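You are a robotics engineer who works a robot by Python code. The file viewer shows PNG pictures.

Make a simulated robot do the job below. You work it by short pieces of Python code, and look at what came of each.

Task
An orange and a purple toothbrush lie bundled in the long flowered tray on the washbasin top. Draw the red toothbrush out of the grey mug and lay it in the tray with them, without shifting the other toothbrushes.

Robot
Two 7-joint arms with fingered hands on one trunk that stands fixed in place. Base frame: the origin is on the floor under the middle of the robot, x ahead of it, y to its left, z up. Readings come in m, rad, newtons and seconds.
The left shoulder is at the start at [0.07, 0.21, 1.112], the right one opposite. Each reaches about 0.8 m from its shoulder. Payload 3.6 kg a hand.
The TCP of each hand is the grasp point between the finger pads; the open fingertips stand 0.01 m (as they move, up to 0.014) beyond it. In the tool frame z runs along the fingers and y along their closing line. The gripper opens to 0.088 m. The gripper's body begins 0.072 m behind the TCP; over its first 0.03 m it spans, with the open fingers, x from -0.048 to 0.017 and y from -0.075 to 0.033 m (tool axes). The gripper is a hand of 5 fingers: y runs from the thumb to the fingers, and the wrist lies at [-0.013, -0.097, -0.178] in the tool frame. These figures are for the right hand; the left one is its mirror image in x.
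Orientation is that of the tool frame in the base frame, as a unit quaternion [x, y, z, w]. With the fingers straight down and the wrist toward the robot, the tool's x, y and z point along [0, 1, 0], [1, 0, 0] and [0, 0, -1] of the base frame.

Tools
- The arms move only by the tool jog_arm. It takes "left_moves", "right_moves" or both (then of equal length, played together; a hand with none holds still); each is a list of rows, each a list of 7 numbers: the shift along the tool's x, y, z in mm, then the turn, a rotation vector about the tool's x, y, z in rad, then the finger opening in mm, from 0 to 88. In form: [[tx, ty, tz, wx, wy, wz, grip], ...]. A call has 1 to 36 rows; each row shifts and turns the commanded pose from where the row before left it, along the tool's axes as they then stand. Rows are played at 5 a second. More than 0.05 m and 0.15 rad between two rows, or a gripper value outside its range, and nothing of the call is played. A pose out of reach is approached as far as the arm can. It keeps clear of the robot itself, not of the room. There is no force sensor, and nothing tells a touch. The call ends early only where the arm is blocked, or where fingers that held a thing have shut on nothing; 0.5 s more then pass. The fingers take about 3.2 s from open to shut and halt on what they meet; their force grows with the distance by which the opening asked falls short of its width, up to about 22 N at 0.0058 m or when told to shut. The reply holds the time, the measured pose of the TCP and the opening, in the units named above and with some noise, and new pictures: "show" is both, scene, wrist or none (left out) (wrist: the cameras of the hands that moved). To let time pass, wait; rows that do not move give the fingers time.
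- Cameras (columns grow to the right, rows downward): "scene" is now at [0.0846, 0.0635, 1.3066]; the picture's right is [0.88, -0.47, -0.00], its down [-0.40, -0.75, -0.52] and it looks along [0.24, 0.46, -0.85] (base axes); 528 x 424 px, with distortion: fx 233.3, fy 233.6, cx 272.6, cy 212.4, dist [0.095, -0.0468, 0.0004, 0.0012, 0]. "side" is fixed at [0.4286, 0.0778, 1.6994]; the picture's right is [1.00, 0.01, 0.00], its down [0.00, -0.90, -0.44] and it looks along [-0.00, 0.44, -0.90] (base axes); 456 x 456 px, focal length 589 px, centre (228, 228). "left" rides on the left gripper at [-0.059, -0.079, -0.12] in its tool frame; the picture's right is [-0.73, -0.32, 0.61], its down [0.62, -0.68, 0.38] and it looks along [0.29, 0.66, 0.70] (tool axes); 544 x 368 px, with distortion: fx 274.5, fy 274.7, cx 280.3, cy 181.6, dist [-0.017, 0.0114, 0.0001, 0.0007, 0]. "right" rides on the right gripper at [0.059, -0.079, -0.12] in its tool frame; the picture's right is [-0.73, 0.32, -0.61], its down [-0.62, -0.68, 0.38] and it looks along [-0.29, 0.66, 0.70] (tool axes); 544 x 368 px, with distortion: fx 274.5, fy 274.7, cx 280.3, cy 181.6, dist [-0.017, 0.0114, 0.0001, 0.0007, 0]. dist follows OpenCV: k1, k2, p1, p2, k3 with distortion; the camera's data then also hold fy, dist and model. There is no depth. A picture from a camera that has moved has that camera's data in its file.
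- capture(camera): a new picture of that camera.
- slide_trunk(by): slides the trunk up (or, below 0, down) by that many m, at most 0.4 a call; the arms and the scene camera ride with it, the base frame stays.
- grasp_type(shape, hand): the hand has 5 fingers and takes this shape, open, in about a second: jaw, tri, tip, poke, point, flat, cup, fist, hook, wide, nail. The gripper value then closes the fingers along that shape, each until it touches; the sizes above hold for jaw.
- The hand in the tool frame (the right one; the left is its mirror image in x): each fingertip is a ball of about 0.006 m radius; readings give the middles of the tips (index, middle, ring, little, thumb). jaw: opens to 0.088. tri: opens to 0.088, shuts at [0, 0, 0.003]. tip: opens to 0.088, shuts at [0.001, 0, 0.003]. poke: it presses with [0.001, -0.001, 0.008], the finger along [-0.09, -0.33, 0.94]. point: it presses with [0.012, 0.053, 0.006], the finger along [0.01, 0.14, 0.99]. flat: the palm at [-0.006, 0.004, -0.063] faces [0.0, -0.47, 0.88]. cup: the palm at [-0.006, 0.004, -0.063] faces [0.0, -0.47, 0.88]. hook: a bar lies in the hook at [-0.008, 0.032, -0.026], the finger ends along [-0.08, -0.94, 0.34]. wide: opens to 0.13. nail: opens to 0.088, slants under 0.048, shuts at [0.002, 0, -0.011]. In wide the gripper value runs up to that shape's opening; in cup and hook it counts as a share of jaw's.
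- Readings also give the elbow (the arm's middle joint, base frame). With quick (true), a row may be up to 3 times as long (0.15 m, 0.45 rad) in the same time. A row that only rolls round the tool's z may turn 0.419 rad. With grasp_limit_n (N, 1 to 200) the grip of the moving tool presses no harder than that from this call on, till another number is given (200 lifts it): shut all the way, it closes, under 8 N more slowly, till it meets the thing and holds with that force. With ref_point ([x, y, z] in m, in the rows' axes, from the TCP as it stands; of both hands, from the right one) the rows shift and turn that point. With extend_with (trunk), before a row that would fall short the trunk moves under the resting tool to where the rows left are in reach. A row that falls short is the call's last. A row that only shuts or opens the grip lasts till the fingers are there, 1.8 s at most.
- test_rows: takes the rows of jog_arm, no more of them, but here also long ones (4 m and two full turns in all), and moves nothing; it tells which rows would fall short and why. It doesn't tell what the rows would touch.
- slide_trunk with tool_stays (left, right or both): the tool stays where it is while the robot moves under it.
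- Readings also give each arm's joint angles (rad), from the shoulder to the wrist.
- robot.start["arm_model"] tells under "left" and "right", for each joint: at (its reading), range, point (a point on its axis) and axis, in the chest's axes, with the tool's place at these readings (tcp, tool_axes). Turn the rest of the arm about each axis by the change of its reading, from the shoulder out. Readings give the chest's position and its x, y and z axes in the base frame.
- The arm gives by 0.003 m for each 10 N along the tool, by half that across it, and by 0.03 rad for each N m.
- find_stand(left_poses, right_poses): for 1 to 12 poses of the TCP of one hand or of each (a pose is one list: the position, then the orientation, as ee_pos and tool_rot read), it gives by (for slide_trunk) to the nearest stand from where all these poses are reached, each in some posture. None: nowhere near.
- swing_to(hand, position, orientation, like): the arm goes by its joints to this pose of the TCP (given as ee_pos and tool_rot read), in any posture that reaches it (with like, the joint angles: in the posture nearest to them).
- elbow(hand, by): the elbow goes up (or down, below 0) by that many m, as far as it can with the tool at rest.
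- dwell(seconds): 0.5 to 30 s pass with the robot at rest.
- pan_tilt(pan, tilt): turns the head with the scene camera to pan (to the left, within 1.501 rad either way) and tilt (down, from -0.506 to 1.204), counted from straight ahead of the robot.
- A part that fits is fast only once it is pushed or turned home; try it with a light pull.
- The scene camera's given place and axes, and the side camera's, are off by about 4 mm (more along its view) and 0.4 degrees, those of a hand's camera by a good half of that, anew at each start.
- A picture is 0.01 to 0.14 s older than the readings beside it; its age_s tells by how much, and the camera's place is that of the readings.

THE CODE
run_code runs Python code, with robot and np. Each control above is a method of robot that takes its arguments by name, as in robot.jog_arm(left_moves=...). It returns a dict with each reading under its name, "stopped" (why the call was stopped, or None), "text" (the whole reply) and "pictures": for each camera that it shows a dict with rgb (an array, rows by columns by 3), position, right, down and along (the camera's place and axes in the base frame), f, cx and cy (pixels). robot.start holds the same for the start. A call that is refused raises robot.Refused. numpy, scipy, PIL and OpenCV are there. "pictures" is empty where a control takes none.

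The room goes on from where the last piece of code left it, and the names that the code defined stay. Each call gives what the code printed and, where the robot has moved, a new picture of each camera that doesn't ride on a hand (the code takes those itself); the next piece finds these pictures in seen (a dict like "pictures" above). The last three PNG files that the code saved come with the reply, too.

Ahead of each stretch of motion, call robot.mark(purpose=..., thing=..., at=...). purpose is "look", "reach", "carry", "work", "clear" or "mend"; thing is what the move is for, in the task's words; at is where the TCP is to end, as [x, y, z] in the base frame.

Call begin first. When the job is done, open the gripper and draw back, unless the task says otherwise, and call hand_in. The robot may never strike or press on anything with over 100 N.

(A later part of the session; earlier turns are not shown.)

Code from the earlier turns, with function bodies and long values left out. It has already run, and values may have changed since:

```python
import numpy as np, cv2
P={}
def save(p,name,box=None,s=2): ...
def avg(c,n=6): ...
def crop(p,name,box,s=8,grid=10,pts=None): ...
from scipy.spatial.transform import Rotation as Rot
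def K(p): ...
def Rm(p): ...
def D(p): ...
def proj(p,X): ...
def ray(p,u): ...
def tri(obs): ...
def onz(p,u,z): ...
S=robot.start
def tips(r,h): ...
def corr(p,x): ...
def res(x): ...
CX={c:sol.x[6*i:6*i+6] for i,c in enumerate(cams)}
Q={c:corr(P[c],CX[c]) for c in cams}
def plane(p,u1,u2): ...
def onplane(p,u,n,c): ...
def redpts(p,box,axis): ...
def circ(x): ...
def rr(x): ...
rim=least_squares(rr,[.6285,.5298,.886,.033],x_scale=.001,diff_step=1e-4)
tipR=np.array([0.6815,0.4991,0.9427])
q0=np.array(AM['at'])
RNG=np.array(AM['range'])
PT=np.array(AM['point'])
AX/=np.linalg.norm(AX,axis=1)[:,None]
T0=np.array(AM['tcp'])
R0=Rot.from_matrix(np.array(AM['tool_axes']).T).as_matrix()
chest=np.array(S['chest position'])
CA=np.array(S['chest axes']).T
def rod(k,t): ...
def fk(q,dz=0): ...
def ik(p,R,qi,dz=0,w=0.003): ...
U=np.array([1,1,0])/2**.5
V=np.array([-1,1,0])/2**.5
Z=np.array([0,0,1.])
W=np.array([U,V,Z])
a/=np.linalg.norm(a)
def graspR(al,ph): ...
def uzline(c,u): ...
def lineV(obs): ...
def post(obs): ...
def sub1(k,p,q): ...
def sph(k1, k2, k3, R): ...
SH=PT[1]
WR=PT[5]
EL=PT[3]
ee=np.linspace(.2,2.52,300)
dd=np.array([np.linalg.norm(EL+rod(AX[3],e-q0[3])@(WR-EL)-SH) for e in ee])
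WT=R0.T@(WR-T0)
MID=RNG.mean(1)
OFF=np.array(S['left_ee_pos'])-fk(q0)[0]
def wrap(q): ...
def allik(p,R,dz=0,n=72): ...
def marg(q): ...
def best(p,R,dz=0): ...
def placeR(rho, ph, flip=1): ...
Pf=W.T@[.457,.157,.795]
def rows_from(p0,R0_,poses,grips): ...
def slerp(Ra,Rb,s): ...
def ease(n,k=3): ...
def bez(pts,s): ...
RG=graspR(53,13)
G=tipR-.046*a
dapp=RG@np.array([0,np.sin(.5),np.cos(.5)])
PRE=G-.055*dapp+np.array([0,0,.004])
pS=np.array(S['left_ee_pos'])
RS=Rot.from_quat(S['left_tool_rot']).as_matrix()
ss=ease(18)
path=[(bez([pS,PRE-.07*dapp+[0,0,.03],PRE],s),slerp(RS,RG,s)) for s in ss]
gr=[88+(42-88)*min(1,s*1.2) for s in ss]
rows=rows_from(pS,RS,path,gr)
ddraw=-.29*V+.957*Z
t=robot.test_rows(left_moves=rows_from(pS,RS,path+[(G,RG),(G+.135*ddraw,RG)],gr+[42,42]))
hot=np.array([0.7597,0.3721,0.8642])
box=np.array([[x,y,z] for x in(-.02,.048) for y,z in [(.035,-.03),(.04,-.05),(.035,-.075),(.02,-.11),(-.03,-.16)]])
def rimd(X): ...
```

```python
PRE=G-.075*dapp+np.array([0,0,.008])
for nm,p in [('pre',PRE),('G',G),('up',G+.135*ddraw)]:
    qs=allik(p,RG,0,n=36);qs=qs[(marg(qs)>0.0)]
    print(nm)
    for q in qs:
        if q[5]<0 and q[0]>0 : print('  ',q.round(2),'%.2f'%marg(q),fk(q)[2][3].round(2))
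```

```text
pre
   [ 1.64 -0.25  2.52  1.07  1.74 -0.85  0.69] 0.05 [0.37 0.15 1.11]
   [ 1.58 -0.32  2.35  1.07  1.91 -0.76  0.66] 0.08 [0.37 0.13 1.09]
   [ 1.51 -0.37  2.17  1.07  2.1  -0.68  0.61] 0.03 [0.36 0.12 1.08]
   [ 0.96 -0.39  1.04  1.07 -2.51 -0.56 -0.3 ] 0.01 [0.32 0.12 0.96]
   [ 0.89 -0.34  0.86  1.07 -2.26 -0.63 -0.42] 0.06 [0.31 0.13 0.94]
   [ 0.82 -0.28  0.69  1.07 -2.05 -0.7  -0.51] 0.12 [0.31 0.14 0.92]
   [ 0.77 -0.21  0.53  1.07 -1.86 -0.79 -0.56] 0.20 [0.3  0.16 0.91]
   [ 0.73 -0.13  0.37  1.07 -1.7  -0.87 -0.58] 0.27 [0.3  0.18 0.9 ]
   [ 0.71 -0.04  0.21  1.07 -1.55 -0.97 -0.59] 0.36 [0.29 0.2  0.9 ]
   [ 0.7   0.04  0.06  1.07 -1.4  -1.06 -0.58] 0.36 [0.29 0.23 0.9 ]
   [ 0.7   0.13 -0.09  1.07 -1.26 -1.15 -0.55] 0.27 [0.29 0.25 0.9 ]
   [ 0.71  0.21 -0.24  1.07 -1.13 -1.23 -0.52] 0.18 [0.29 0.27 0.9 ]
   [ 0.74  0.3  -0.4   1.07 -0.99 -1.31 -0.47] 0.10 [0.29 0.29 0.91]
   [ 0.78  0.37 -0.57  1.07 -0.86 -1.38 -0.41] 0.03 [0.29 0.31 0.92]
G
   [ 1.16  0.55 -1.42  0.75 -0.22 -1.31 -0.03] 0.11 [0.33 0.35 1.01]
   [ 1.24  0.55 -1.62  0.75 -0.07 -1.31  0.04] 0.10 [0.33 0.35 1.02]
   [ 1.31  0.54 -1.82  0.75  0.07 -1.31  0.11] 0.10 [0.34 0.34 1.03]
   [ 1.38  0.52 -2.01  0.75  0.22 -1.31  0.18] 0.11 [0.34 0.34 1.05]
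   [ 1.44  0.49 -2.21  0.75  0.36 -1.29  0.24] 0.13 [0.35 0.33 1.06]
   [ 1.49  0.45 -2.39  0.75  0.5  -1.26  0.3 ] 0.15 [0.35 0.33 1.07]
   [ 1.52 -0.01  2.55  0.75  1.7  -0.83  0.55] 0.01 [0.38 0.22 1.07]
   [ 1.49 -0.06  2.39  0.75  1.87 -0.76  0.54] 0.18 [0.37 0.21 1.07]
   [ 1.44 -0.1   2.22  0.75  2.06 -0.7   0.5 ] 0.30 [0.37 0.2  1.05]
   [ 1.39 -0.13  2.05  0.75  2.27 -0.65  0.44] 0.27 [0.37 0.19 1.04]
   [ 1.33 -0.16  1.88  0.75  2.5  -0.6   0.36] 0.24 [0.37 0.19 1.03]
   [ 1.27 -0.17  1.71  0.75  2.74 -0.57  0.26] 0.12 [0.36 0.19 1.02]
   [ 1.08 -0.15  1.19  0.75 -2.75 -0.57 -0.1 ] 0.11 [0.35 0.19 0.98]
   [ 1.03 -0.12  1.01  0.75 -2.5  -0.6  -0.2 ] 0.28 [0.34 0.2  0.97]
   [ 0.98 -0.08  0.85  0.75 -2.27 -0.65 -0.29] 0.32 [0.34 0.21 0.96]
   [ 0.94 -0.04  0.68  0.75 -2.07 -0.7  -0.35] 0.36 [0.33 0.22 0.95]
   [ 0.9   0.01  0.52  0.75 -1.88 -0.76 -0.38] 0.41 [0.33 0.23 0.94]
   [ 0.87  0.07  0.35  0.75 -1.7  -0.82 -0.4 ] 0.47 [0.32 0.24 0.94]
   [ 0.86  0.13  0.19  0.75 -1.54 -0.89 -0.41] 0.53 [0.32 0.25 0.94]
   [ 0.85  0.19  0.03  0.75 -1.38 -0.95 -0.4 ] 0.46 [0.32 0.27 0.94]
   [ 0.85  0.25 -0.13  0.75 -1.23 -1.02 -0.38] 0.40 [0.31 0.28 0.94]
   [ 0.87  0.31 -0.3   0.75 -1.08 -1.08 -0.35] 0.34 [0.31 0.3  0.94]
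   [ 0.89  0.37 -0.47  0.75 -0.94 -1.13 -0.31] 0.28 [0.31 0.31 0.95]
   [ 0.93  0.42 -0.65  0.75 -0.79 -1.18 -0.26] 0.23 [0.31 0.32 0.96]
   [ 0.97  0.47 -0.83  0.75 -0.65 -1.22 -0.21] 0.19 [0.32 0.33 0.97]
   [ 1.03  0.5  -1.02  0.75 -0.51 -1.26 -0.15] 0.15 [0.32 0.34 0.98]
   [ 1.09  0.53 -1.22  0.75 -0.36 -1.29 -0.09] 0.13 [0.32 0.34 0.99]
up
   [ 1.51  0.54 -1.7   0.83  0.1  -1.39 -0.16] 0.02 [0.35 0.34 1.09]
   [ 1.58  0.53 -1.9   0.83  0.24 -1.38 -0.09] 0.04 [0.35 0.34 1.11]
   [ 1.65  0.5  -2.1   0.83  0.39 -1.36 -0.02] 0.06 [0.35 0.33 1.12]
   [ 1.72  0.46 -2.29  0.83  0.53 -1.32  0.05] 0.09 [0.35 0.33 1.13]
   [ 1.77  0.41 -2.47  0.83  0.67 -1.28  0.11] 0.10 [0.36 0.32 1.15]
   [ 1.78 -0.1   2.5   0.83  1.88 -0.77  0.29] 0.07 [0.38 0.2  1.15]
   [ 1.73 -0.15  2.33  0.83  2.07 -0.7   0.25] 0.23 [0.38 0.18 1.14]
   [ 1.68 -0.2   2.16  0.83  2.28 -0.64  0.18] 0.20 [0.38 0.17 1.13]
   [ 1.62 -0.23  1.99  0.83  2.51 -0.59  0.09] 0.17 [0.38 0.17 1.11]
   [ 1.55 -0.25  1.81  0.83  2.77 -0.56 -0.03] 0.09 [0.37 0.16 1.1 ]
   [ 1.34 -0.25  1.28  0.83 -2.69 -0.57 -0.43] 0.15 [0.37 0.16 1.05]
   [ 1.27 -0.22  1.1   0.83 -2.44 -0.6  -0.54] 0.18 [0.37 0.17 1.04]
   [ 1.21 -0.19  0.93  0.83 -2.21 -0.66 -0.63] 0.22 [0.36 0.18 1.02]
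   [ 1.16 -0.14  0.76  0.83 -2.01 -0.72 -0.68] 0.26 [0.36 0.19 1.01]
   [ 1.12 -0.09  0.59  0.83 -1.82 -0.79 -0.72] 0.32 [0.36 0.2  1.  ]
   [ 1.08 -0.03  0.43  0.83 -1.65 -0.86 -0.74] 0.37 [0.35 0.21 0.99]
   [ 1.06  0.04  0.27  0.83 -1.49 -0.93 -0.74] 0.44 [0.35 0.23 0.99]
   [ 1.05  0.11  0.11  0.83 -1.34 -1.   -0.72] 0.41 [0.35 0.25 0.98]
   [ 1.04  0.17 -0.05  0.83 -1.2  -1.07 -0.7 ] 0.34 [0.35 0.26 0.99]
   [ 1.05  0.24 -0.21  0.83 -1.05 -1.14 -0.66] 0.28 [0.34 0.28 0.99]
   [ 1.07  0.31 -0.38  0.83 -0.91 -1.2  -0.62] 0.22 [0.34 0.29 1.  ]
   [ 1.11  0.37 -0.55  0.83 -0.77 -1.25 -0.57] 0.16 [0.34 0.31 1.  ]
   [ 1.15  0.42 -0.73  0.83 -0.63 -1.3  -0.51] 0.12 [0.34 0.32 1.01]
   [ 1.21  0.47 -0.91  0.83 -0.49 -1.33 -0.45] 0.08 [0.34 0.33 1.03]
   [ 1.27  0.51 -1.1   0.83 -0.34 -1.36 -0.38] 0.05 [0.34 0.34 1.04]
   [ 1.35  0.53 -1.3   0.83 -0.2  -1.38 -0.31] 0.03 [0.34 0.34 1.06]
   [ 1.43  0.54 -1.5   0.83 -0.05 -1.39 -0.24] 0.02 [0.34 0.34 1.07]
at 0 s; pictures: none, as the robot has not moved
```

```python
def near(p,R,ql,dz=0):
    qs=allik(p,R,dz,n=180);qs=qs[marg(qs)>0.02];return qs[np.linalg.norm(qs-ql,axis=1).argmin()]
qA=near(PRE,RG,[0.7,0.08,0,1.07,-1.33,-1.1,-.57]);qB=near(PRE,RG,[0.7,0.08,0,1.07,1.8,1.1,2.57])
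def show(qa,qb,dz=0,extra=None):
    Rp=None;tot=0
    for s in np.linspace(0,1,11):
        p,R,pts=fk(qa+(qb-qa)*s,dz)
        if Rp is not None: tot+=Rot.from_matrix(Rp.T@R).magnitude()
        Rp=R
        print('%.1f'%s,'tcp',(W@p).round(2),'cam',(W@(p+R@[-.059,-.079,-.12])).round(2),'wr',(W@pts[5]).round(2),'el',(W@pts[3]).round(2),'z',(W@R[:,2]).round(1),'' if extra is None else (W@(p+R@extra)).round(2))
    print('turn',tot)
print('right tcp',W@S['right_ee_pos'],'cam',W@P['right']['position'])
print(qA);show(q0,qA);print(qB);show(q0,qB)
for dz in [.2,.28]:
  for ph in [13,20]:
    for rho in [0,10,20]:
        qs=allik(Pf,placeR(rho,ph),dz,n=120);qs=qs[(qs[:,5]>0)&(np.abs(qs[:,2])<1.2)]
        m=marg(qs);i=m.argmax();print(dz,ph,rho,'m %.2f n %d'%(m[i],(m>0.03).sum()),qs[i].round(2),'elbow',fk(qs[i],dz)[2][3].round(2))
```

```text
right tcp [ 0.3373 -0.2356  1.0217] cam [ 0.3227 -0.1367  1.1413]
[ 0.6968  0.0765  0.0022  1.0717 -1.3464 -1.0926 -0.5691]
0.0 tcp [0.59 0.03 1.04] cam [0.49 0.04 1.16] wr [0.53 0.11 1.22] el [0.36 0.34 1.21] z [ 0. -0. -1.] 
0.1 tcp [0.65 0.01 1.05] cam [0.53 0.03 1.14] wr [0.56 0.09 1.21] el [0.4  0.33 1.17] z [ 0.3  0.  -1. ] 
0.2 tcp [ 0.71 -0.01  1.06] cam [0.57 0.01 1.12] wr [0.58 0.06 1.2 ] el [0.43 0.3  1.13] z [ 0.5  0.1 -0.9] 
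0.3 tcp [ 0.77 -0.02  1.07] cam [ 0.61 -0.01  1.1 ] wr [0.61 0.04 1.18] el [0.45 0.27 1.09] z [ 0.6  0.1 -0.8] 
0.4 tcp [ 0.81 -0.03  1.07] cam [ 0.65 -0.03  1.08] wr [0.63 0.01 1.16] el [0.47 0.23 1.05] z [ 0.7  0.2 -0.6] 
0.5 tcp [ 0.83 -0.03  1.06] cam [ 0.68 -0.05  1.05] wr [ 0.64 -0.02  1.13] el [0.47 0.19 1.01] z [ 0.8  0.4 -0.5] 
0.6 tcp [ 0.85 -0.04  1.04] cam [ 0.7  -0.07  1.01] wr [ 0.65 -0.05  1.09] el [0.47 0.14 0.97] z [ 0.8  0.5 -0.4] 
0.7 tcp [ 0.85 -0.05  1.01] cam [ 0.7  -0.09  0.97] wr [ 0.66 -0.09  1.05] el [0.46 0.1  0.95] z [ 0.7  0.6 -0.3] 
0.8 tcp [ 0.83 -0.07  0.97] cam [ 0.69 -0.11  0.93] wr [ 0.65 -0.13  1.01] el [0.44 0.05 0.92] z [ 0.7  0.7 -0.2] 
0.9 tcp [ 0.81 -0.1   0.94] cam [ 0.66 -0.14  0.89] wr [ 0.62 -0.18  0.97] el [0.41 0.   0.91] z [ 0.6  0.8 -0. ] 
1.0 tcp [ 0.76 -0.14  0.91] cam [ 0.62 -0.18  0.86] wr [ 0.58 -0.24  0.93] el [ 0.37 -0.04  0.9 ] z [0.6 0.8 0.1] 
turn 2.1505199426329695
[0.6968 0.0765 0.0022 1.0717 1.7951 1.0927 2.5725]
0.0 tcp [0.59 0.03 1.04] cam [0.49 0.04 1.16] wr [0.53 0.11 1.22] el [0.36 0.34 1.21] z [ 0. -0. -1.] 
0.1 tcp [ 0.61 -0.05  1.08] cam [0.52 0.   1.19] wr [0.56 0.09 1.21] el [0.4  0.33 1.17] z [-0.1 -0.4 -0.9] 
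0.2 tcp [ 0.64 -0.12  1.13] cam [ 0.55 -0.02  1.22] wr [0.58 0.06 1.2 ] el [0.43 0.3  1.13] z [-0.1 -0.8 -0.6] 
0.3 tcp [ 0.66 -0.16  1.18] cam [ 0.59 -0.03  1.24] wr [0.61 0.04 1.18] el [0.45 0.27 1.09] z [-0.2 -1.  -0.2] 
0.4 tcp [ 0.69 -0.17  1.23] cam [ 0.63 -0.02  1.24] wr [0.63 0.01 1.16] el [0.47 0.23 1.05] z [-0.2 -1.   0.2] 
0.5 tcp [ 0.73 -0.16  1.25] cam [ 0.67 -0.02  1.22] wr [ 0.64 -0.02  1.13] el [0.47 0.19 1.01] z [-0.1 -0.8  0.7] 
0.6 tcp [ 0.77 -0.14  1.24] cam [ 0.7  -0.01  1.17] wr [ 0.65 -0.05  1.09] el [0.47 0.14 0.97] z [ 0.1 -0.4  0.9] 
0.7 tcp [ 0.8  -0.12  1.19] cam [ 0.72 -0.03  1.1 ] wr [ 0.66 -0.09  1.05] el [0.46 0.1  0.95] z [ 0.3 -0.   1. ] 
0.8 tcp [ 0.82 -0.11  1.11] cam [ 0.71 -0.06  1.01] wr [ 0.65 -0.13  1.01] el [0.44 0.05 0.92] z [0.5 0.3 0.8] 
0.9 tcp [ 0.81 -0.12  1.02] cam [ 0.68 -0.11  0.93] wr [ 0.62 -0.18  0.97] el [0.41 0.   0.91] z [0.6 0.6 0.5] 
1.0 tcp [ 0.76 -0.14  0.91] cam [ 0.62 -0.18  0.86] wr [ 0.58 -0.24  0.93] el [ 0.37 -0.04  0.9 ] z [0.6 0.8 0.1] 
turn 4.635118542299617
0.2 13 0 m 0.06 n 2 [-0.19 -0.34  0.74  1.87  2.36  1.33 -1.38] elbow [0.03 0.13 1.02]
0.2 13 10 m 0.05 n 2 [-0.16 -0.35  0.69  1.78  2.12  1.34 -1.28] elbow [0.05 0.12 1.02]
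0.2 13 20 m 0.03 n 1 [-0.11 -0.37  0.69  1.66  1.88  1.35 -1.18] elbow [0.06 0.12 1.02]
0.2 20 0 m 0.12 n 6 [-0.32 -0.29  0.6   1.88  2.38  1.29 -1.17] elbow [-0.    0.14  1.02]
0.2 20 10 m 0.09 n 4 [-0.28 -0.29  0.56  1.79  2.15  1.33 -1.1 ] elbow [0.01 0.14 1.02]
0.2 20 20 m 0.06 n 2 [-0.22 -0.31  0.55  1.67  1.92  1.35 -1.02] elbow [0.03 0.13 1.02]
0.28 13 0 m 0.20 n 14 [-0.21 -0.21  0.65  1.53  2.38  1.21 -1.11] elbow [0.03 0.16 1.09]
0.28 13 10 m 0.16 n 11 [-0.14 -0.22  0.63  1.41  2.14  1.26 -1.01] elbow [0.05 0.16 1.09]
0.28 13 20 m 0.15 n 10 [-0.04 -0.25  0.7   1.25  1.86  1.27 -0.9 ] elbow [0.08 0.15 1.09]
0.28 20 0 m 0.24 n 17 [-0.3  -0.15  0.51  1.53  2.38  1.17 -0.9 ] elbow [0.   0.18 1.09]
0.28 20 10 m 0.20 n 13 [-0.22 -0.2   0.54  1.42  2.12  1.21 -0.84] elbow [0.03 0.16 1.09]
0.28 20 20 m 0.16 n 12 [-0.11 -0.24  0.62  1.26  1.84  1.23 -0.76] elbow [0.06 0.15 1.09]
at 0 s; pictures: none, as the robot has not moved
```

```python
print({k:v for k,v in t.items() if k not in('text','pictures')})
def tr(poses,p0=None,R0_=None,g=60):
    t=robot.test_rows(left_moves=rows_from(pS if p0 is None else p0,RS if R0_ is None else R0_,poses,[g]*len(poses)));return t['text'].split('\n')[0][:260]
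UP=G+.135*ddraw
for gam in [.5,1,2,3]:
  for name,ctrl in [('a',PRE-.07*dapp+[0,0,.03]),('b',(pS+PRE)/2),('c',W.T@[.76,-.03,1.04])]:
    ss=np.linspace(0,1,13)[1:]
    path=[(bez([pS,ctrl,PRE],s),slerp(RS,RG,s**gam)) for s in ss]
    print(gam,name,tr(path+[(G,RG),(UP,RG)]))
```

```text
{'stopped': None, 'left hand would fall short': 'row 12, 13, 14, 15, 16, 17, 18, 19, 20 (row 12: joint 1, 2 at its end (1 is at the shoulder); short by 0.004 m and 0.035 rad; another posture of the arm reaches the last pose; with extend_with the robot looks for a place from which the rows are in reach)', 'left fingertips at the last pose, as now bent (base frame)': [[0.736, 0.496, 1.014], [0.741, 0.496, 1.027], [0.746, 0.492, 1.04], [0.751, 0.475, 1.051], [0.645, 0.476, 1.046]]}
0.5 a left hand would fall short: row 7, 8, 9, 10, 11, 12, 13, 14 (row 7: joint 2, 6 at its end (1 is at the shoulder); short by 0.019 m and 0.087 rad; another posture of the arm reaches the last pose; with extend_with the robot looks for a place from which the rows
0.5 b left hand would fall short: row 8, 9, 10, 11, 12, 13, 14 (row 8: joint 2, 6 at its end (1 is at the shoulder); short by 0.017 m and 0.07 rad; another posture of the arm reaches the last pose; with extend_with the robot looks for a place from which the rows are
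0.5 c left hand would fall short: row 9, 10, 11, 12, 13, 14 (row 9: joint 2, 6 at its end (1 is at the shoulder); short by 0.003 m and 0.017 rad; another posture of the arm reaches the last pose; with extend_with the robot looks for a place from which the rows are i
1 a left hand would fall short: row 11, 12 (row 11: joint 3, 6 at its end (1 is at the shoulder); short by 0.007 m and 0.087 rad; another posture of the arm reaches the last pose; with extend_with the robot looks for a place from which the rows are in reach)
1 b left hand would fall short: row 10, 11, 12, 13, 14 (row 10: joint 1, 2, 6 at its end (1 is at the shoulder); short by 0.013 m and 0.087 rad; another posture of the arm reaches the last pose; with extend_with the robot looks for a place from which the rows are 
1 c left hand would fall short: row 10, 11, 12, 13, 14 (row 10: joint 1, 2 at its end (1 is at the shoulder); short by 0.007 m and 0.035 rad; another posture of the arm reaches the last pose; with extend_with the robot looks for a place from which the rows are in 
2 a left hand would fall short: row 12 (row 12: joint 3, 6 at its end (1 is at the shoulder); short by 0.006 m and 0.157 rad; another posture of the arm reaches the last pose; with extend_with the robot looks for a place from which the rows are in reach)
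2 b left hand would fall short: row 12 (row 12: joint 3, 6 at its end (1 is at the shoulder); short by 0.018 m and 0.244 rad; another posture of the arm reaches the last pose; with extend_with the robot looks for a place from which the rows are in reach)
2 c left hand would fall short: row 12 (row 12: joint 3, 6 at its end (1 is at the shoulder); short by 0.017 m and 0.175 rad; another posture of the arm reaches the last pose; with extend_with the robot looks for a place from which the rows are in reach)
3 a left hand would fall short: row 12 (row 12: joint 3, 6 at its end (1 is at the shoulder); short by 0.003 m and 0.14 rad; another posture of the arm reaches the last pose; with extend_with the robot looks for a place from which the rows are in reach)
3 b left hand would fall short: row 12 (row 12: joint 3, 6 at its end (1 is at the shoulder); short by 0.01 m and 0.192 rad; another posture of the arm reaches the last pose; with extend_with the robot looks for a place from which the rows are in reach)
3 c left hand would fall short: row 12 (row 12: joint 3, 6 at its end (1 is at the shoulder); short by 0.009 m and 0.14 rad; another posture of the arm reaches the last pose; with extend_with the robot looks for a place from which the rows are in reach)
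at 0 s; pictures: scene, side
```

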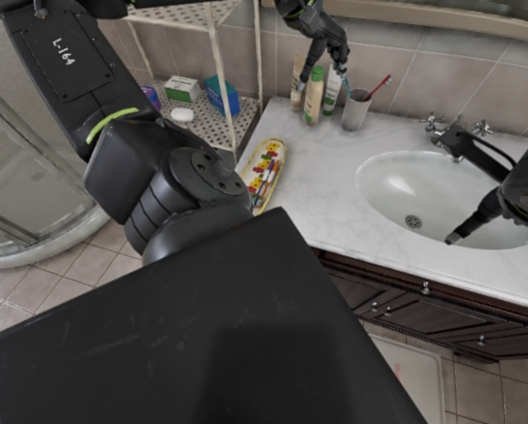

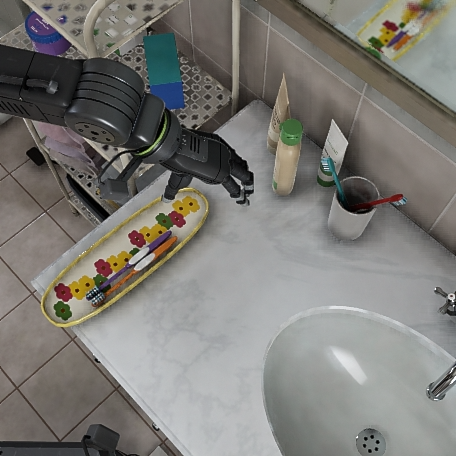

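```python
def yaw(R,d): return Rot.from_rotvec([0,0,np.radians(d)]).as_matrix()@R
for back,yw in [(.05,-12),(.05,-18),(.06,-20)]:
  RP_=yaw(RG,yw);dp=yaw(np.eye(3),yw*.5)@dapp;PRE=G-back*dp+[0,0,.006]
  for gam in [1,1.3,1.7]:
    for name,ctrl in [('a',PRE-.07*dp+[0,0,.03]),('b',(pS+PRE)/2)]:
        ss=np.linspace(0,1,15)[1:]
        path=[(bez([pS,ctrl,PRE],s),slerp(RS,RP_,s**gam)) for s in ss]
        path+=[(PRE+(G-PRE)*s,slerp(RP_,RG,s)) for s in (.25,.5,.75,1)]+[(G+(UP-G)*s,RG) for s in (.25,.5,.75,1)]
        print(back,yw,gam,name,tr(path))
```

```text
0.05 -12 1 a every row is in reach
0.05 -12 1 b every row is in reach
0.05 -12 1.3 a every row is in reach
0.05 -12 1.3 b every row is in reach
0.05 -12 1.7 a every row is in reach
0.05 -12 1.7 b every row is in reach
0.05 -18 1 a every row is in reach
0.05 -18 1 b every row is in reach
0.05 -18 1.3 a every row is in reach
0.05 -18 1.3 b every row is in reach
0.05 -18 1.7 a every row is in reach
0.05 -18 1.7 b every row is in reach
0.06 -20 1 a every row is in reach
0.06 -20 1 b every row is in reach
0.06 -20 1.3 a every row is in reach
0.06 -20 1.3 b every row is in reach
0.06 -20 1.7 a every row is in reach
0.06 -20 1.7 b every row is in reach
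at 0 s; pictures: scene, side
```

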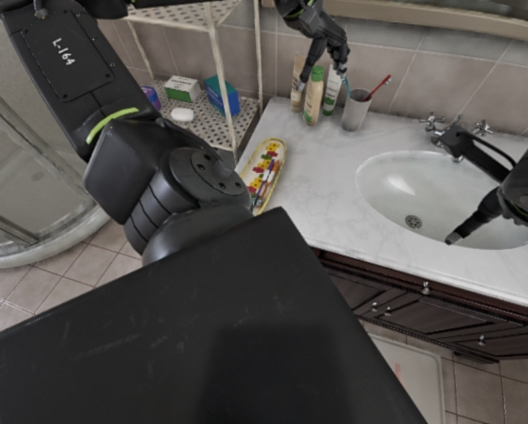

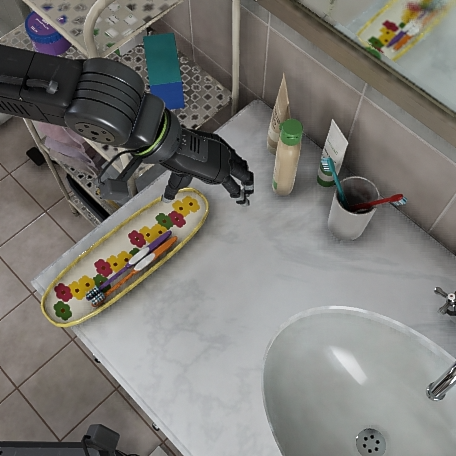

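```python
RP_=yaw(RG,-14);dp=yaw(np.eye(3),-7)@dapp;PRE=G-.05*dp+[0,0,.006];ctrl=PRE-.07*dp+[0,0,.03]
head=[(bez([pS,ctrl,PRE],s),slerp(RS,RP_,s**1.2)) for s in np.linspace(0,1,9)[1:]]+[(G,RG),(UP,RG)]
for rho in [0,10,20]:
  RF=placeR(rho,13)
  for dz in [0,.2,.27]:
    for f,M in [(.3,W.T@[.70,-.06,1.02]),(.55,W.T@[.6,.03,.97])]:
        RM=slerp(RG,RF,f);d=np.array([0,0,dz])
        path=head+[(M,RM),(M-d,RM),(Pf+[0,0,.04]-d,RF),(Pf-d,RF),(Pf+[0,0,.1]-d,RF)]
        print(rho,dz,f,tr(path)[:170])
```

```text
0 0 0.3 left hand would fall short: row 11, 12, 13, 14, 15 (row 11: joint 3, 6 at its end (1 is at the shoulder); short by 0.132 m and 0.681 rad; the last pose is in reach with t
0 0 0.55 left hand would fall short: row 11, 12, 13, 14, 15 (row 11: joint 3, 6 at its end (1 is at the shoulder); short by 0.27 m and 1.396 rad; the last pose is in reach with th
0 0.2 0.3 left hand would fall short: row 11, 12, 13, 14, 15 (row 11: joint 3, 6 at its end (1 is at the shoulder); short by 0.132 m and 0.681 rad; another posture of the arm reach
0 0.2 0.55 left hand would fall short: row 11, 12, 13, 14, 15 (row 11: joint 3, 6 at its end (1 is at the shoulder); short by 0.27 m and 1.396 rad; another posture of the arm reache
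0 0.27 0.3 left hand would fall short: row 11, 12, 13, 14, 15 (row 11: joint 3, 6 at its end (1 is at the shoulder); short by 0.132 m and 0.681 rad; another posture of the arm reach
0 0.27 0.55 left hand would fall short: row 11, 12, 13, 14, 15 (row 11: joint 3, 6 at its end (1 is at the shoulder); short by 0.27 m and 1.396 rad; another posture of the arm reache
10 0 0.3 left hand would fall short: row 11, 12, 13, 14, 15 (row 11: joint 3, 6 at its end (1 is at the shoulder); short by 0.132 m and 0.663 rad; the last pose is in reach with t
10 0 0.55 left hand would fall short: row 11, 12, 13, 14, 15 (row 11: joint 3, 6 at its end (1 is at the shoulder); short by 0.27 m and 1.326 rad; the last pose is in reach with th
10 0.2 0.3 left hand would fall short: row 11, 12, 13, 14, 15 (row 11: joint 3, 6 at its end (1 is at the shoulder); short by 0.132 m and 0.663 rad; the last pose is in reach with t
10 0.2 0.55 left hand would fall short: row 11, 12, 13, 14, 15 (row 11: joint 3, 6 at its end (1 is at the shoulder); short by 0.27 m and 1.326 rad; the last pose is in reach with th
10 0.27 0.3 left hand would fall short: row 11, 12, 13, 14, 15 (row 11: joint 3, 6 at its end (1 is at the shoulder); short by 0.132 m and 0.663 rad; another posture of the arm reach
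10 0.27 0.55 left hand would fall short: row 11, 12, 13, 14, 15 (row 11: joint 3, 6 at its end (1 is at the shoulder); short by 0.27 m and 1.326 rad; another posture of the arm reache
20 0 0.3 left hand would fall short: row 11, 12, 13, 14, 15 (row 11: joint 3, 6 at its end (1 is at the shoulder); short by 0.132 m and 0.646 rad; another posture of the arm reach
20 0 0.55 left hand would fall short: row 11, 12, 13, 14, 15 (row 11: joint 3, 6 at its end (1 is at the shoulder); short by 0.271 m and 1.274 rad; another posture of the arm reach
20 0.2 0.3 left hand would fall short: row 11, 12, 13, 14, 15 (row 11: joint 3, 6 at its end (1 is at the shoulder); short by 0.132 m and 0.646 rad; the last pose is in reach with t
20 0.2 0.55 left hand would fall short: row 11, 12, 13, 14, 15 (row 11: joint 3, 6 at its end (1 is at the shoulder); short by 0.271 m and 1.274 rad; the last pose is in reach with t
20 0.27 0.3 left hand would fall short: row 11, 12, 13, 14, 15 (row 11: joint 3, 6 at its end (1 is at the shoulder); short by 0.132 m and 0.646 rad; the last pose is in reach with t
20 0.27 0.55 left hand would fall short: row 11, 12, 13, 14, 15 (row 11: joint 3, 6 at its end (1 is at the shoulder); short by 0.271 m and 1.274 rad; the last pose is in reach with t
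at 0 s; pictures: scene, side
```

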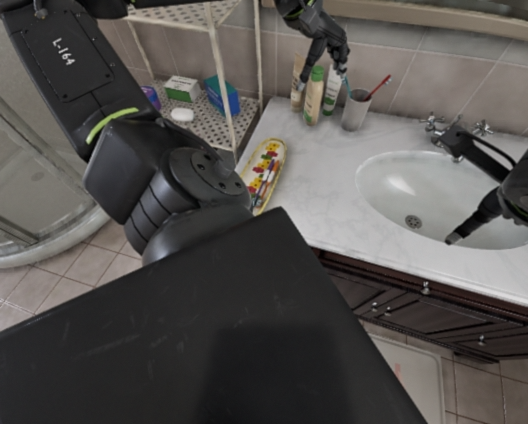

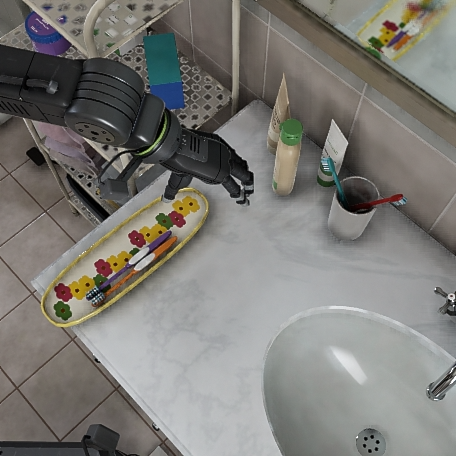

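```python
def ikq3(p,R,qi,dz=0,q3=-2.15):
    q=np.array(qi,float);q[2]=q3;idx=[0,1,3,4,5,6]
    for it in range(25):
        Rr=np.eye(3);ax=[]
        for i in range(7): ax.append(CA@Rr@AX[i]);Rr=Rr@rod(AX[i],q[i]-q0[i])
        a_,b_,pts=fk(q,dz);e=np.r_[p-OFF-a_,.2*Rot.from_matrix(R@b_.T).as_rotvec()]
        if np.linalg.norm(e)<2e-4: break
        J=np.array([np.r_[np.cross(ax[i],a_-pts[i]),.2*ax[i]] for i in idx]).T
        q[idx]+=np.clip(J.T@np.linalg.solve(J@J.T+1e-5*np.eye(6),e),-.3,.3)
    return q,np.linalg.norm(e)
qup=ikq3(UP,RG,[1.65,.5,-2.1,.83,.39,-1.36,0])[0]
RF=placeR(10,13);AB=Pf+[0,0,.05];DZ=.26
def carry(M,RM,n=4):
    L=[(UP+(M-UP)*s,slerp(RG,RM,s),0) for s in np.linspace(0,1,n+1)[1:]]
    L+=[(M,RM,DZ*s) for s in (.5,1)]
    L+=[(M+(AB-M)*s,slerp(RM,RF,s),DZ) for s in np.linspace(0,1,n+1)[1:]]
    q=qup;out=[]
    for p,R,dz in L:
        q,e=ikq3(p,R,q,dz);out.append(np.r_[q,e])
    return np.array(out)
resu=[]
for fm in [.25,.4,.55]:
  M=UP+(AB-UP)*fm;M[2]=1.03-.1*fm
  for f in [.2,.4,.6,.8]:
    for yw in [-30,-45,-60,-75]:
        RM=yaw(slerp(RG,RF,f),yw);o=carry(M,RM)
        tot=Rot.from_matrix(RG.T@RM).magnitude()+Rot.from_matrix(RF.T@RM).magnitude()
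        resu.append((fm,f,yw,tot,marg(o[:-1,:7]).min(),o[:,7].max()))
resu=np.array(resu);ok=resu[(resu[:,4]>.03)&(resu[:,5]<.001)];print(ok[ok[:,3].argsort()]);print(o[-1],Rot.from_matrix(RG.T@RF).magnitude())
```

```text
[]
[ 0.9032  0.9989 -2.15    1.7357  0.8968 -1.4719  3.6251  0.    ] 2.7015101551529175
at 0 s; pictures: none, as the robot has not moved
```

```python
DZ=.275
RF=placeR(5,13);AB=Pf+[0,0,.035]
qup=ikq3(UP,RG,[1.65,.5,-2.1,.83,.39,-1.36,0],q3=-2.4)[0]
qab=ikq3(AB,RF,[.87,.74,-2.36,1.42,1.01,-1.24,-2.58],DZ,q3=-2.4)[0];print(qup,qab)
END=RG.T@(-a*.134)
Rp=RG;tot=0
for s in np.linspace(0,1,11):
    p,R,pts=fk(qup+(qab-qup)*s,DZ*s);tot+=Rot.from_matrix(Rp.T@R).magnitude();Rp=R
    print('%.1f'%s,(W@p).round(2),'end',(W@(p+R@END)).round(2),'wr',(W@pts[5]).round(2),'dev',W@Rot.from_matrix(R@slerp(RG,RF,s).T).as_rotvec(),round(tot,2))
def carry(M,RM,n=4):
    L=[(UP+(M-UP)*s,slerp(RG,RM,s),0) for s in np.linspace(0,1,n+1)[1:]]
    L+=[(M,RM,DZ*s) for s in (.5,1)]
    L+=[(M+(AB-M)*s,slerp(RM,RF,s),DZ) for s in np.linspace(0,1,n+1)[1:]]
    q=qup;out=[]
    for p,R,dz in L:
        q,e=ikq3(p,R,q,dz,-2.4);out.append(np.r_[q,e])
    return np.array(out)
resu=[]
for fm in [.25,.4,.55]:
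  M=UP+(AB-UP)*fm;M[2]=1.03-.15*fm
  for f in [.2,.4,.6,.8]:
    for yw in [-15,-30,-45,-60]:
        RM=yaw(slerp(RG,RF,f),yw);o=carry(M,RM)
        tot=Rot.from_matrix(RG.T@RM).magnitude()+Rot.from_matrix(RF.T@RM).magnitude()
        resu.append((fm,f,yw,tot,marg(o[:-1,:7]).min(),o[:,7].max(),o[:-1,5].min(),o[:-1,5].max()))
resu=np.array(resu);ok=resu[(resu[:,4]>.0)&(resu[:,5]<.001)];print(ok[ok[:,3].argsort()])
```

```text
[ 1.7513  0.4291 -2.4     0.8325  0.6163 -1.3001  0.0846] [ 1.0103  0.8967 -2.4     1.6612  0.9378 -1.2304 -2.5553]
0.0 [ 0.83 -0.15  1.03] end [ 0.83 -0.09  0.91] wr [ 0.65 -0.24  1.05] dev [ 0.     -0.0001 -0.0001] 0.0
0.1 [ 0.82 -0.13  0.99] end [ 0.8  -0.04  0.9 ] wr [ 0.64 -0.22  1.02] dev [ 0.4814  0.3728 -0.1809] 0.38
0.2 [ 0.81 -0.11  0.96] end [0.77 0.01 0.9 ] wr [ 0.63 -0.2   0.99] dev [ 0.9297  0.7786 -0.3843] 0.75
0.3 [ 0.79 -0.08  0.92] end [0.76 0.05 0.91] wr [ 0.61 -0.17  0.97] dev [ 1.3447  1.2107 -0.6104] 1.13
0.4 [ 0.76 -0.06  0.89] end [0.74 0.07 0.92] wr [ 0.59 -0.15  0.96] dev [ 1.7248  1.6642 -0.8599] 1.5
0.5 [ 0.73 -0.03  0.86] end [0.74 0.09 0.93] wr [ 0.56 -0.12  0.95] dev [-2.0161 -2.0816  1.1068] 1.86
0.6 [0.68 0.   0.84] end [0.73 0.1  0.92] wr [ 0.53 -0.08  0.94] dev [-1.5348 -1.6961  0.9321] 2.23
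0.7 [0.64 0.04 0.82] end [0.71 0.11 0.91] wr [ 0.5  -0.05  0.95] dev [-1.0891 -1.2905  0.7368] 2.59
0.8 [0.58 0.08 0.82] end [0.69 0.13 0.88] wr [ 0.47 -0.02  0.96] dev [-0.6817 -0.8692  0.5188] 2.95
0.9 [0.52 0.12 0.82] end [0.65 0.14 0.86] wr [0.44 0.01 0.97] dev [-0.3168 -0.4369  0.2747] 3.3
1.0 [0.45 0.16 0.83] end [0.59 0.16 0.83] wr [0.4  0.05 0.99] dev [-0.0002  0.0001  0.0001] 3.66
[]
at 0 s; pictures: none, as the robot has not moved
```

```python
def segd(X,A,B):
    d=B-A;t=np.clip(((X-A)@d)/(d@d),0,1);return np.linalg.norm(X-A-np.outer(t,d),axis=1)
OBS=[(np.array([.579,.5624,.941]),np.array([.64,.50,.785]),.012),(np.array([.5234,.6158,.94]),np.array([.5234,.6158,.78]),.03),
(np.array([.6289,.5308,.86]),np.array([.6289,.5308,.78]),.038),(W.T@[.615,.267,.5],W.T@[.615,.267,1.2],.01),(np.array([.6,.63,.93]),np.array([.6,.63,.78]),.025)]
def clear(p,R):
    X=p+np.outer(np.linspace(-.35,1,8),R@END)
    return min(min((segd(X,A,B)-r).min() for A,B,r in OBS),(.883-X@U).min())
def cpath(M,RM,s1,s2,gam):
    A=[(UP+(M-UP)*s,slerp(RG,RM,s**gam)) for s in s1]
    c=M+(AB-M)*.7;c[2]=M[2]-.03
    B=[(bez([M,c,AB],s),slerp(RM,RF,s)) for s in s2]
    return A,B
def evalc(x):
    M=W.T@x[:3];RM=Rot.from_rotvec(x[3:6]).as_matrix()@RM0
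    A,B=cpath(M,RM,np.linspace(0,1,6)[1:],np.linspace(0,1,6)[1:],x[6])
    L=[(p,R,0) for p,R in A]+[(M,RM,DZ*.5),(M,RM,DZ)]+[(p,R,DZ) for p,R in B]
    q=qup;out=[]
    for p,R,dz in L:
        q,e=ikq3(p,R,q,dz,-2.4);out.append(np.r_[q,e,clear(p,R)])
    o=np.array(out)
    tot=Rot.from_matrix(RG.T@RM).magnitude()+Rot.from_matrix(RF.T@RM).magnitude()
    ln=np.linalg.norm(M-UP)+np.linalg.norm(AB-M)
    c=tot+6*ln+20*np.clip(.16-marg(o[:,:7]),0,None).sum()+200*o[:,7].sum()+100*np.clip(.045-o[:,8],0,None).sum()+10*np.clip(.6-o[:,3],0,None).sum()+50*max(0,.93-M[2])
    return c,o,tot,ln
RM0=fk((qup+qab)/2)[1]
rng=np.random.default_rng(0);xb=np.array([.65,-.02,.96,0,0,-.2,1.]);cb=evalc(xb)[0]
import time;t0=time.time();it=0
while time.time()-t0<40:
    x=xb+rng.normal(size=7)*np.array([.02,.02,.02,.1,.1,.1,.1])*rng.choice([.2,.5,1]);x[6]=np.clip(x[6],.8,1.5);c=evalc(x)[0];it+=1
    if c<cb: cb,xb=c,x
c,o,tot,ln=evalc(xb);print(it,xb,c,tot,ln);print(o.round(2))
M=W.T@xb[:3];RM=Rot.from_rotvec(xb[3:6]).as_matrix()@RM0
A,B=cpath(M,RM,np.linspace(0,1,7)[1:],np.linspace(0,1,7)[1:],xb[6]);d=np.array([0,0,DZ])
print(tr(head+A+[(M-d,RM)]+[(p-d,R) for p,R in B]+[(Pf-d,RF),(Pf-d+[0,0,.08],RF)]))
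```

```text
1244 [ 0.7594 -0.1883  1.1199 -0.7282 -0.264  -0.5372  1.0375] 7.627424703549023 3.595541993637082 0.6662391272947948
[[ 1.93  0.61 -2.4   1.23  0.51 -1.23 -0.1   0.    0.04]
 [ 2.08  0.76 -2.4   1.46  0.53 -1.06 -0.43  0.    0.05]
 [ 2.22  0.86 -2.4   1.56  0.76 -0.86 -0.91  0.    0.06]
 [ 2.33  0.9  -2.4   1.52  1.25 -0.77 -1.6   0.    0.05]
 [ 2.38  0.85 -2.4   1.36  1.81 -0.89 -2.31  0.    0.05]
 [ 2.14  0.93 -2.4   1.49  1.49 -0.66 -2.06  0.    0.05]
 [ 1.81  0.87 -2.4   1.39  1.16 -0.42 -1.75  0.    0.05]
 [ 1.92  1.17 -2.4   1.78  1.19 -0.74 -2.13  0.    0.11]
 [ 1.89  1.37 -2.4   2.    1.14 -1.02 -2.39  0.    0.12]
 [ 1.69  1.4  -2.4   2.08  1.02 -1.18 -2.51  0.    0.13]
 [ 1.36  1.23 -2.4   1.99  0.91 -1.22 -2.52  0.    0.12]
 [ 1.01  0.9  -2.4   1.66  0.94 -1.23 -2.56  0.    0.1 ]]
every row is in reach
at 0 s; pictures: scene, side
```

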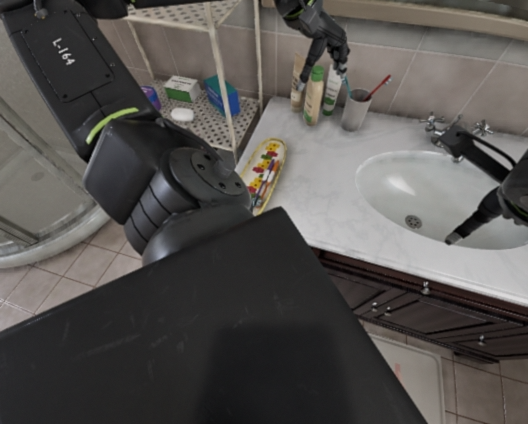

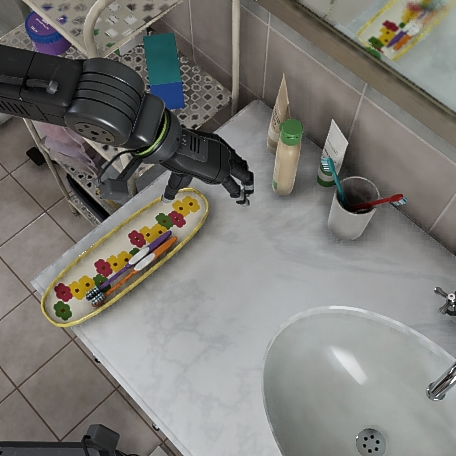

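```python
robot.mark(purpose='reach',thing='red toothbrush',at=[float(x) for x in G])
r=robot.grasp_type(shape='tri',hand='left');print(r['left_fingertips'],r['left_ee_pos'],r['left_tool_rot'])
ss=ease(16)
path=[(bez([pS,ctrl,PRE],s),slerp(RS,RP_,s**1.2)) for s in ss]
gr=[88+(44-88)*min(1,s*1.15) for s in ss]
rows=rows_from(pS,RS,path,gr)
t=robot.test_rows(left_moves=rows)['text'];print(t[:100])
assert t.startswith('every')
r=robot.jog_arm(left_moves=rows,show='wrist');print(r['text'])
cmd=path[-1];rPRE=r
def pose(r): return np.array(r['left_ee_pos']),Rot.from_quat(r['left_tool_rot']).as_matrix()
p,R=pose(r);print('err',p-cmd[0],Rot.from_matrix(R@cmd[1].T).as_rotvec())
P1={c:avg(c) for c in ['left','side','scene']};Q1={c:corr(P1[c],CX[c]) for c in P1}
BP=np.array([tipR,G,tipR-.064*a])
crop(P1['left'],'a.png',(0,0,544,368),2,grid=50,pts=proj(Q1['left'],np.r_[BP,tips(r,'left')]))
crop(P1['side'],'b.png',(280,130,456,320),6,pts=proj(Q1['side'],np.r_[BP,tips(r,'left')]))
```

```text
[[-0.0074, 0.0493, 0.0019], [0.007, 0.0501, 0.0029], [0.0212, -0.0068, -0.0421], [0.0311, -0.0072, -0.0472], [0.0005, -0.05, 0.0006]] [0.397, 0.4402, 1.0408] [0.707, 0.707, -0.001, 0.0]
every row is in reach
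left fingertips at the last pose, as now bent (base frame): [[0.688, 0.468, 0.
Traceback (most recent call last):
  File "code21", line 10, in <module>
    r=robot.jog_arm(left_moves=rows,show='wrist');print(r['text'])
Refused: row 12 steps farther than a row can; nothing moved
at 1 s; pictures: scene, side
```

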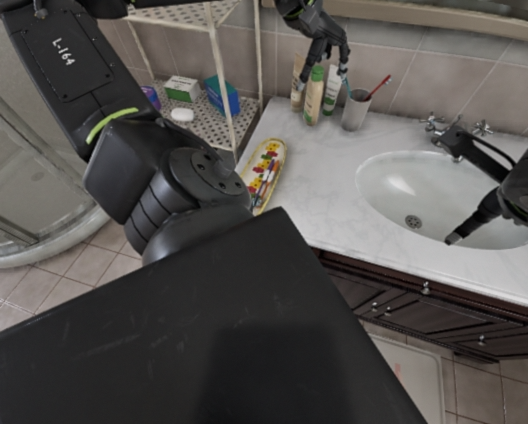

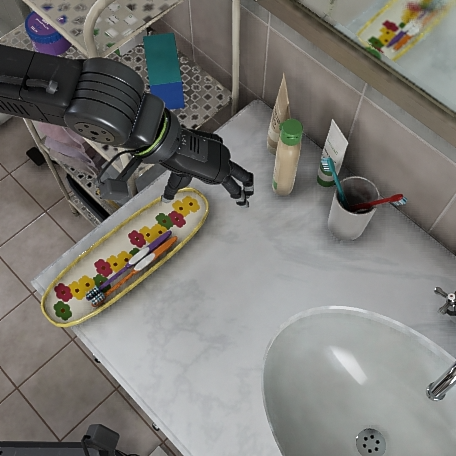

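```python
P0={c:avg(c) for c in ['left','side','scene']};Q0={c:corr(P0[c],CX[c]) for c in P0}
grid=np.array([[.022,y,z] for y in(-.01,0,.01,.02,.03) for z in(-.01,-.02,-.03)])
X=pS+grid@RS.T
crop(P0['scene'],'a.png',(285,15,365,100),12,pts=proj(Q0['scene'],X))
crop(P0['left'],'b.png',(150,100,380,350),4,pts=proj(Q0['left'],X))
for u in [(98,194),(103,199),(127,199),(129,194)]:
    print([ (RS.T@(onz(Q['side'],u,z)-pS)).round(3) for z in (1.155,1.18)])
```

```text
[array([-0.061, -0.107, -0.114]), array([-0.075, -0.101, -0.139])]
[array([-0.067, -0.102, -0.114]), array([-0.08 , -0.096, -0.139])]
[array([-0.066, -0.076, -0.114]), array([-0.08 , -0.072, -0.139])]
[array([-0.06 , -0.075, -0.114]), array([-0.074, -0.07 , -0.139])]
at 1 s; pictures: a.png, b.png
```

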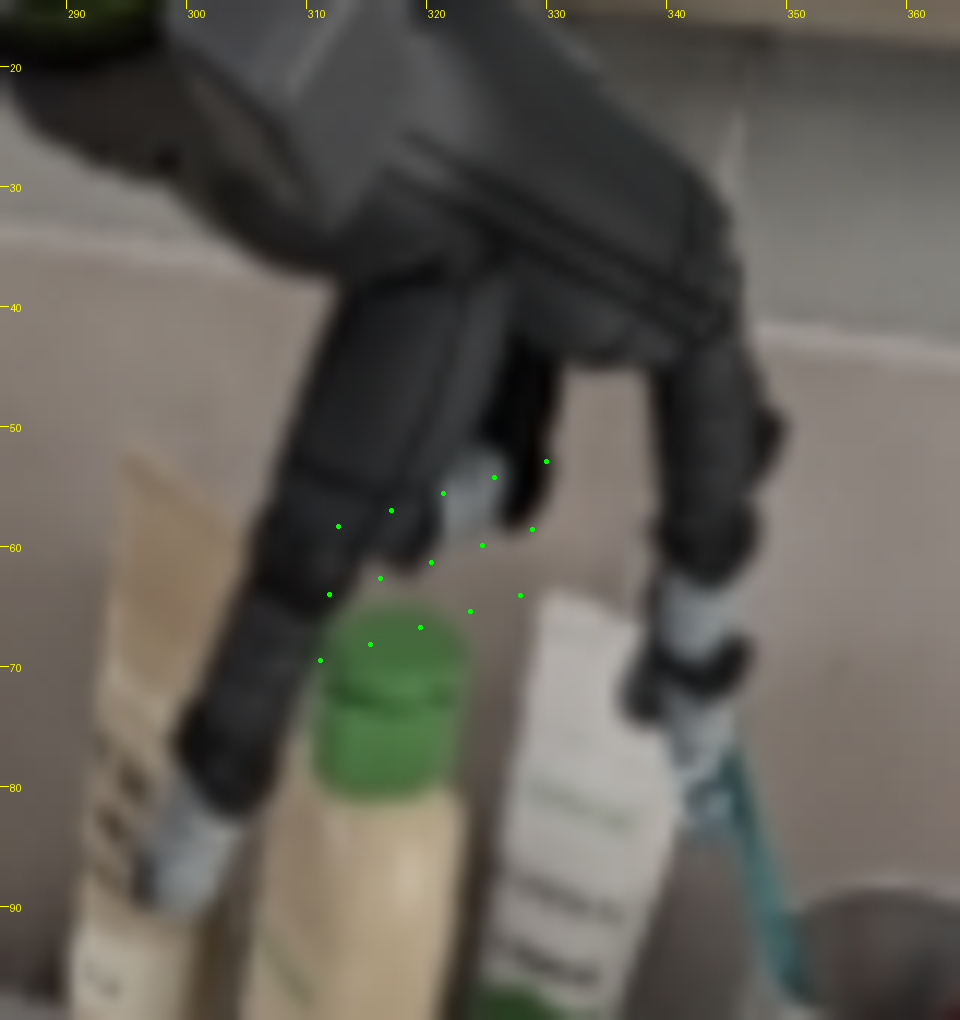

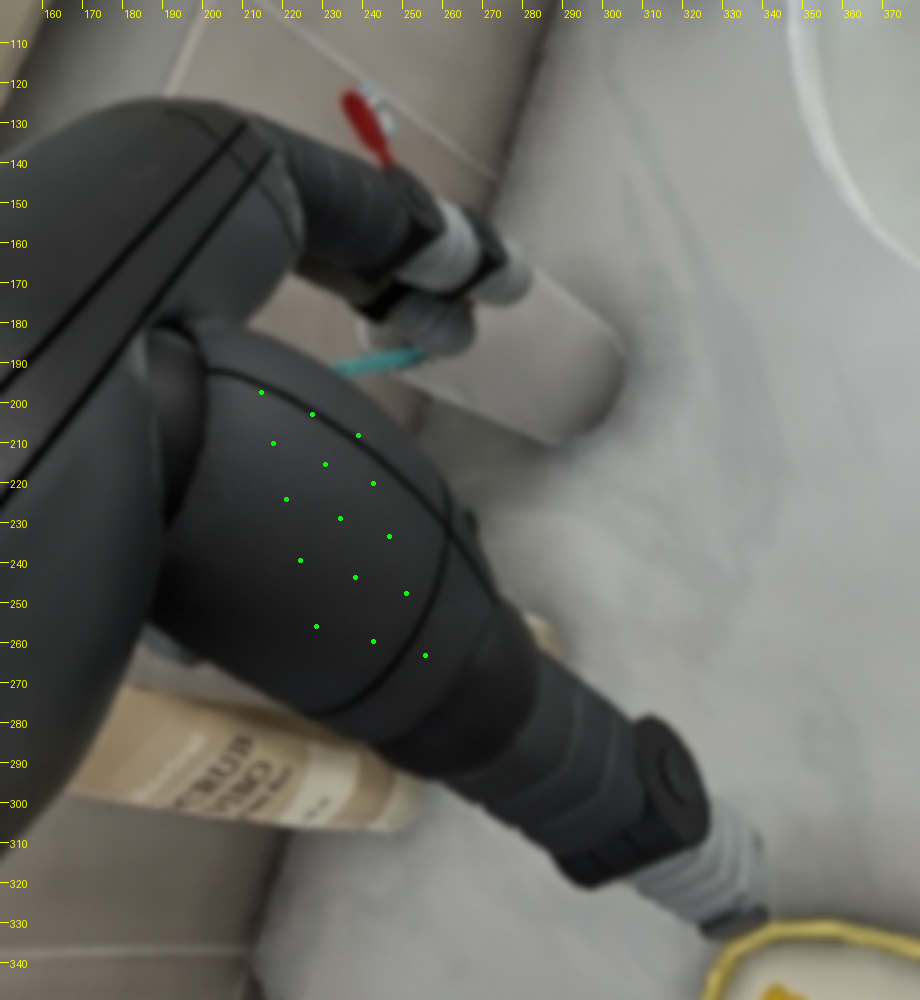

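```python
PH=7
RG=graspR(53,PH);dapp=RG@np.array([0,np.sin(.5),np.cos(.5)])
RP_=yaw(RG,-14);dp=yaw(np.eye(3),-7)@dapp;PRE=G-.05*dp+[0,0,.012];ctrl=PRE-.07*dp+[0,0,.04]
ss=ease(20)
path=[(bez([pS,ctrl,PRE],s),slerp(RS,RP_,s**1.15)) for s in ss]
gr=[88+(44-88)*min(1,s*1.15) for s in ss]
rows=rows_from(pS,RS,path,gr)
RF=placeR(5,PH);A,B=cpath(M,RM,np.linspace(0,1,5)[1:],np.linspace(0,1,5)[1:],xb[6]);d=np.array([0,0,DZ])
t=tr(path+[(G,RG),(UP,RG)]+A+[(M-d,RM)]+[(p-d,R) for p,R in B]+[(Pf-d,RF),(Pf-d+[0,0,.08],RF)]);print(t)
print(np.linalg.norm(np.array(rows)[:,3:6],axis=1).max(),W@PRE,min((p+R@[-.08,-.08,-.135])[2] for p,R in path+[(G,RG)]))
assert t.startswith('every')
r=robot.jog_arm(left_moves=rows,show='wrist');print(r['text'])
cmd=path[-1];rPRE=r
def pose(r): return np.array(r['left_ee_pos']),Rot.from_quat(r['left_tool_rot']).as_matrix()
p,R=pose(r);print('err',p-cmd[0],Rot.from_matrix(R@cmd[1].T).as_rotvec())
P1={c:avg(c) for c in ['left','side','scene']};Q1={c:corr(P1[c],CX[c]) for c in P1}
BP=np.array([tipR,G,tipR-.064*a])
crop(P1['left'],'a.png',(0,0,544,368),2,grid=50,pts=proj(Q1['left'],np.r_[BP,tips(r,'left')]))
crop(P1['side'],'b.png',(280,130,456,320),6,pts=proj(Q1['side'],np.r_[BP,tips(r,'left')]))
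```

```text
every row is in reach
0.12284571825936952 [ 0.7868 -0.1234  0.9097] 0.816919171492309
t: 6.2
left_ee_pos: [0.6418, 0.4692, 0.911]
left_tool_rot: [-0.515, -0.335, -0.508, 0.604]
left_opening: 0.0436
left_shape: tri
left_fingertips: [[-0.0073, 0.0277, 0.0033], [0.008, 0.0283, 0.0026], [0.0206, -0.006, -0.0461], [0.0309, -0.006, -0.0521], [-0.0002, -0.0278, 0.0024]]
left_joint angles: [1.67, 0.595, -2.538, 1.311, 0.223, -1.417, 0.475]
left_elbow: [0.3337, 0.3685, 1.1149]
right_ee_pos: [0.4049, 0.0718, 1.0215]
right_tool_rot: [0.708, 0.706, -0.001, 0.001]
right_opening: 0.0876
right_shape: jaw
right_fingertips: [[0.0043, 0.0487, 0.0019], [-0.0088, 0.0505, 0.0032], [-0.0229, 0.05, 0.0005], [-0.0363, 0.0481, -0.0158], [-0.0005, -0.0505, 0.001]]
right_joint angles: [2.276, 0.105, -1.857, 2.023, -1.642, 1.295, -1.22]
right_elbow: [0.3107, -0.216, 1.3081]
left joints allow a turn about the tool's z of: [1.396, 0.0]
trunk travel left (down, up): [-0.648, 0.292]
chest position: [0.0027, 0.0013, 1.1136]
chest axes: [[1.0, 0.0, -0.0031], [0.0, 1.0, -0.0012], [0.0031, 0.0012, 1.0]]
head pan, tilt: [1.084, 1.019]
err [-0.0018  0.0001  0.0013] [ 0.0027  0.0019 -0.0015]
at 6 s; pictures: scene, side, a.png, b.png
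```

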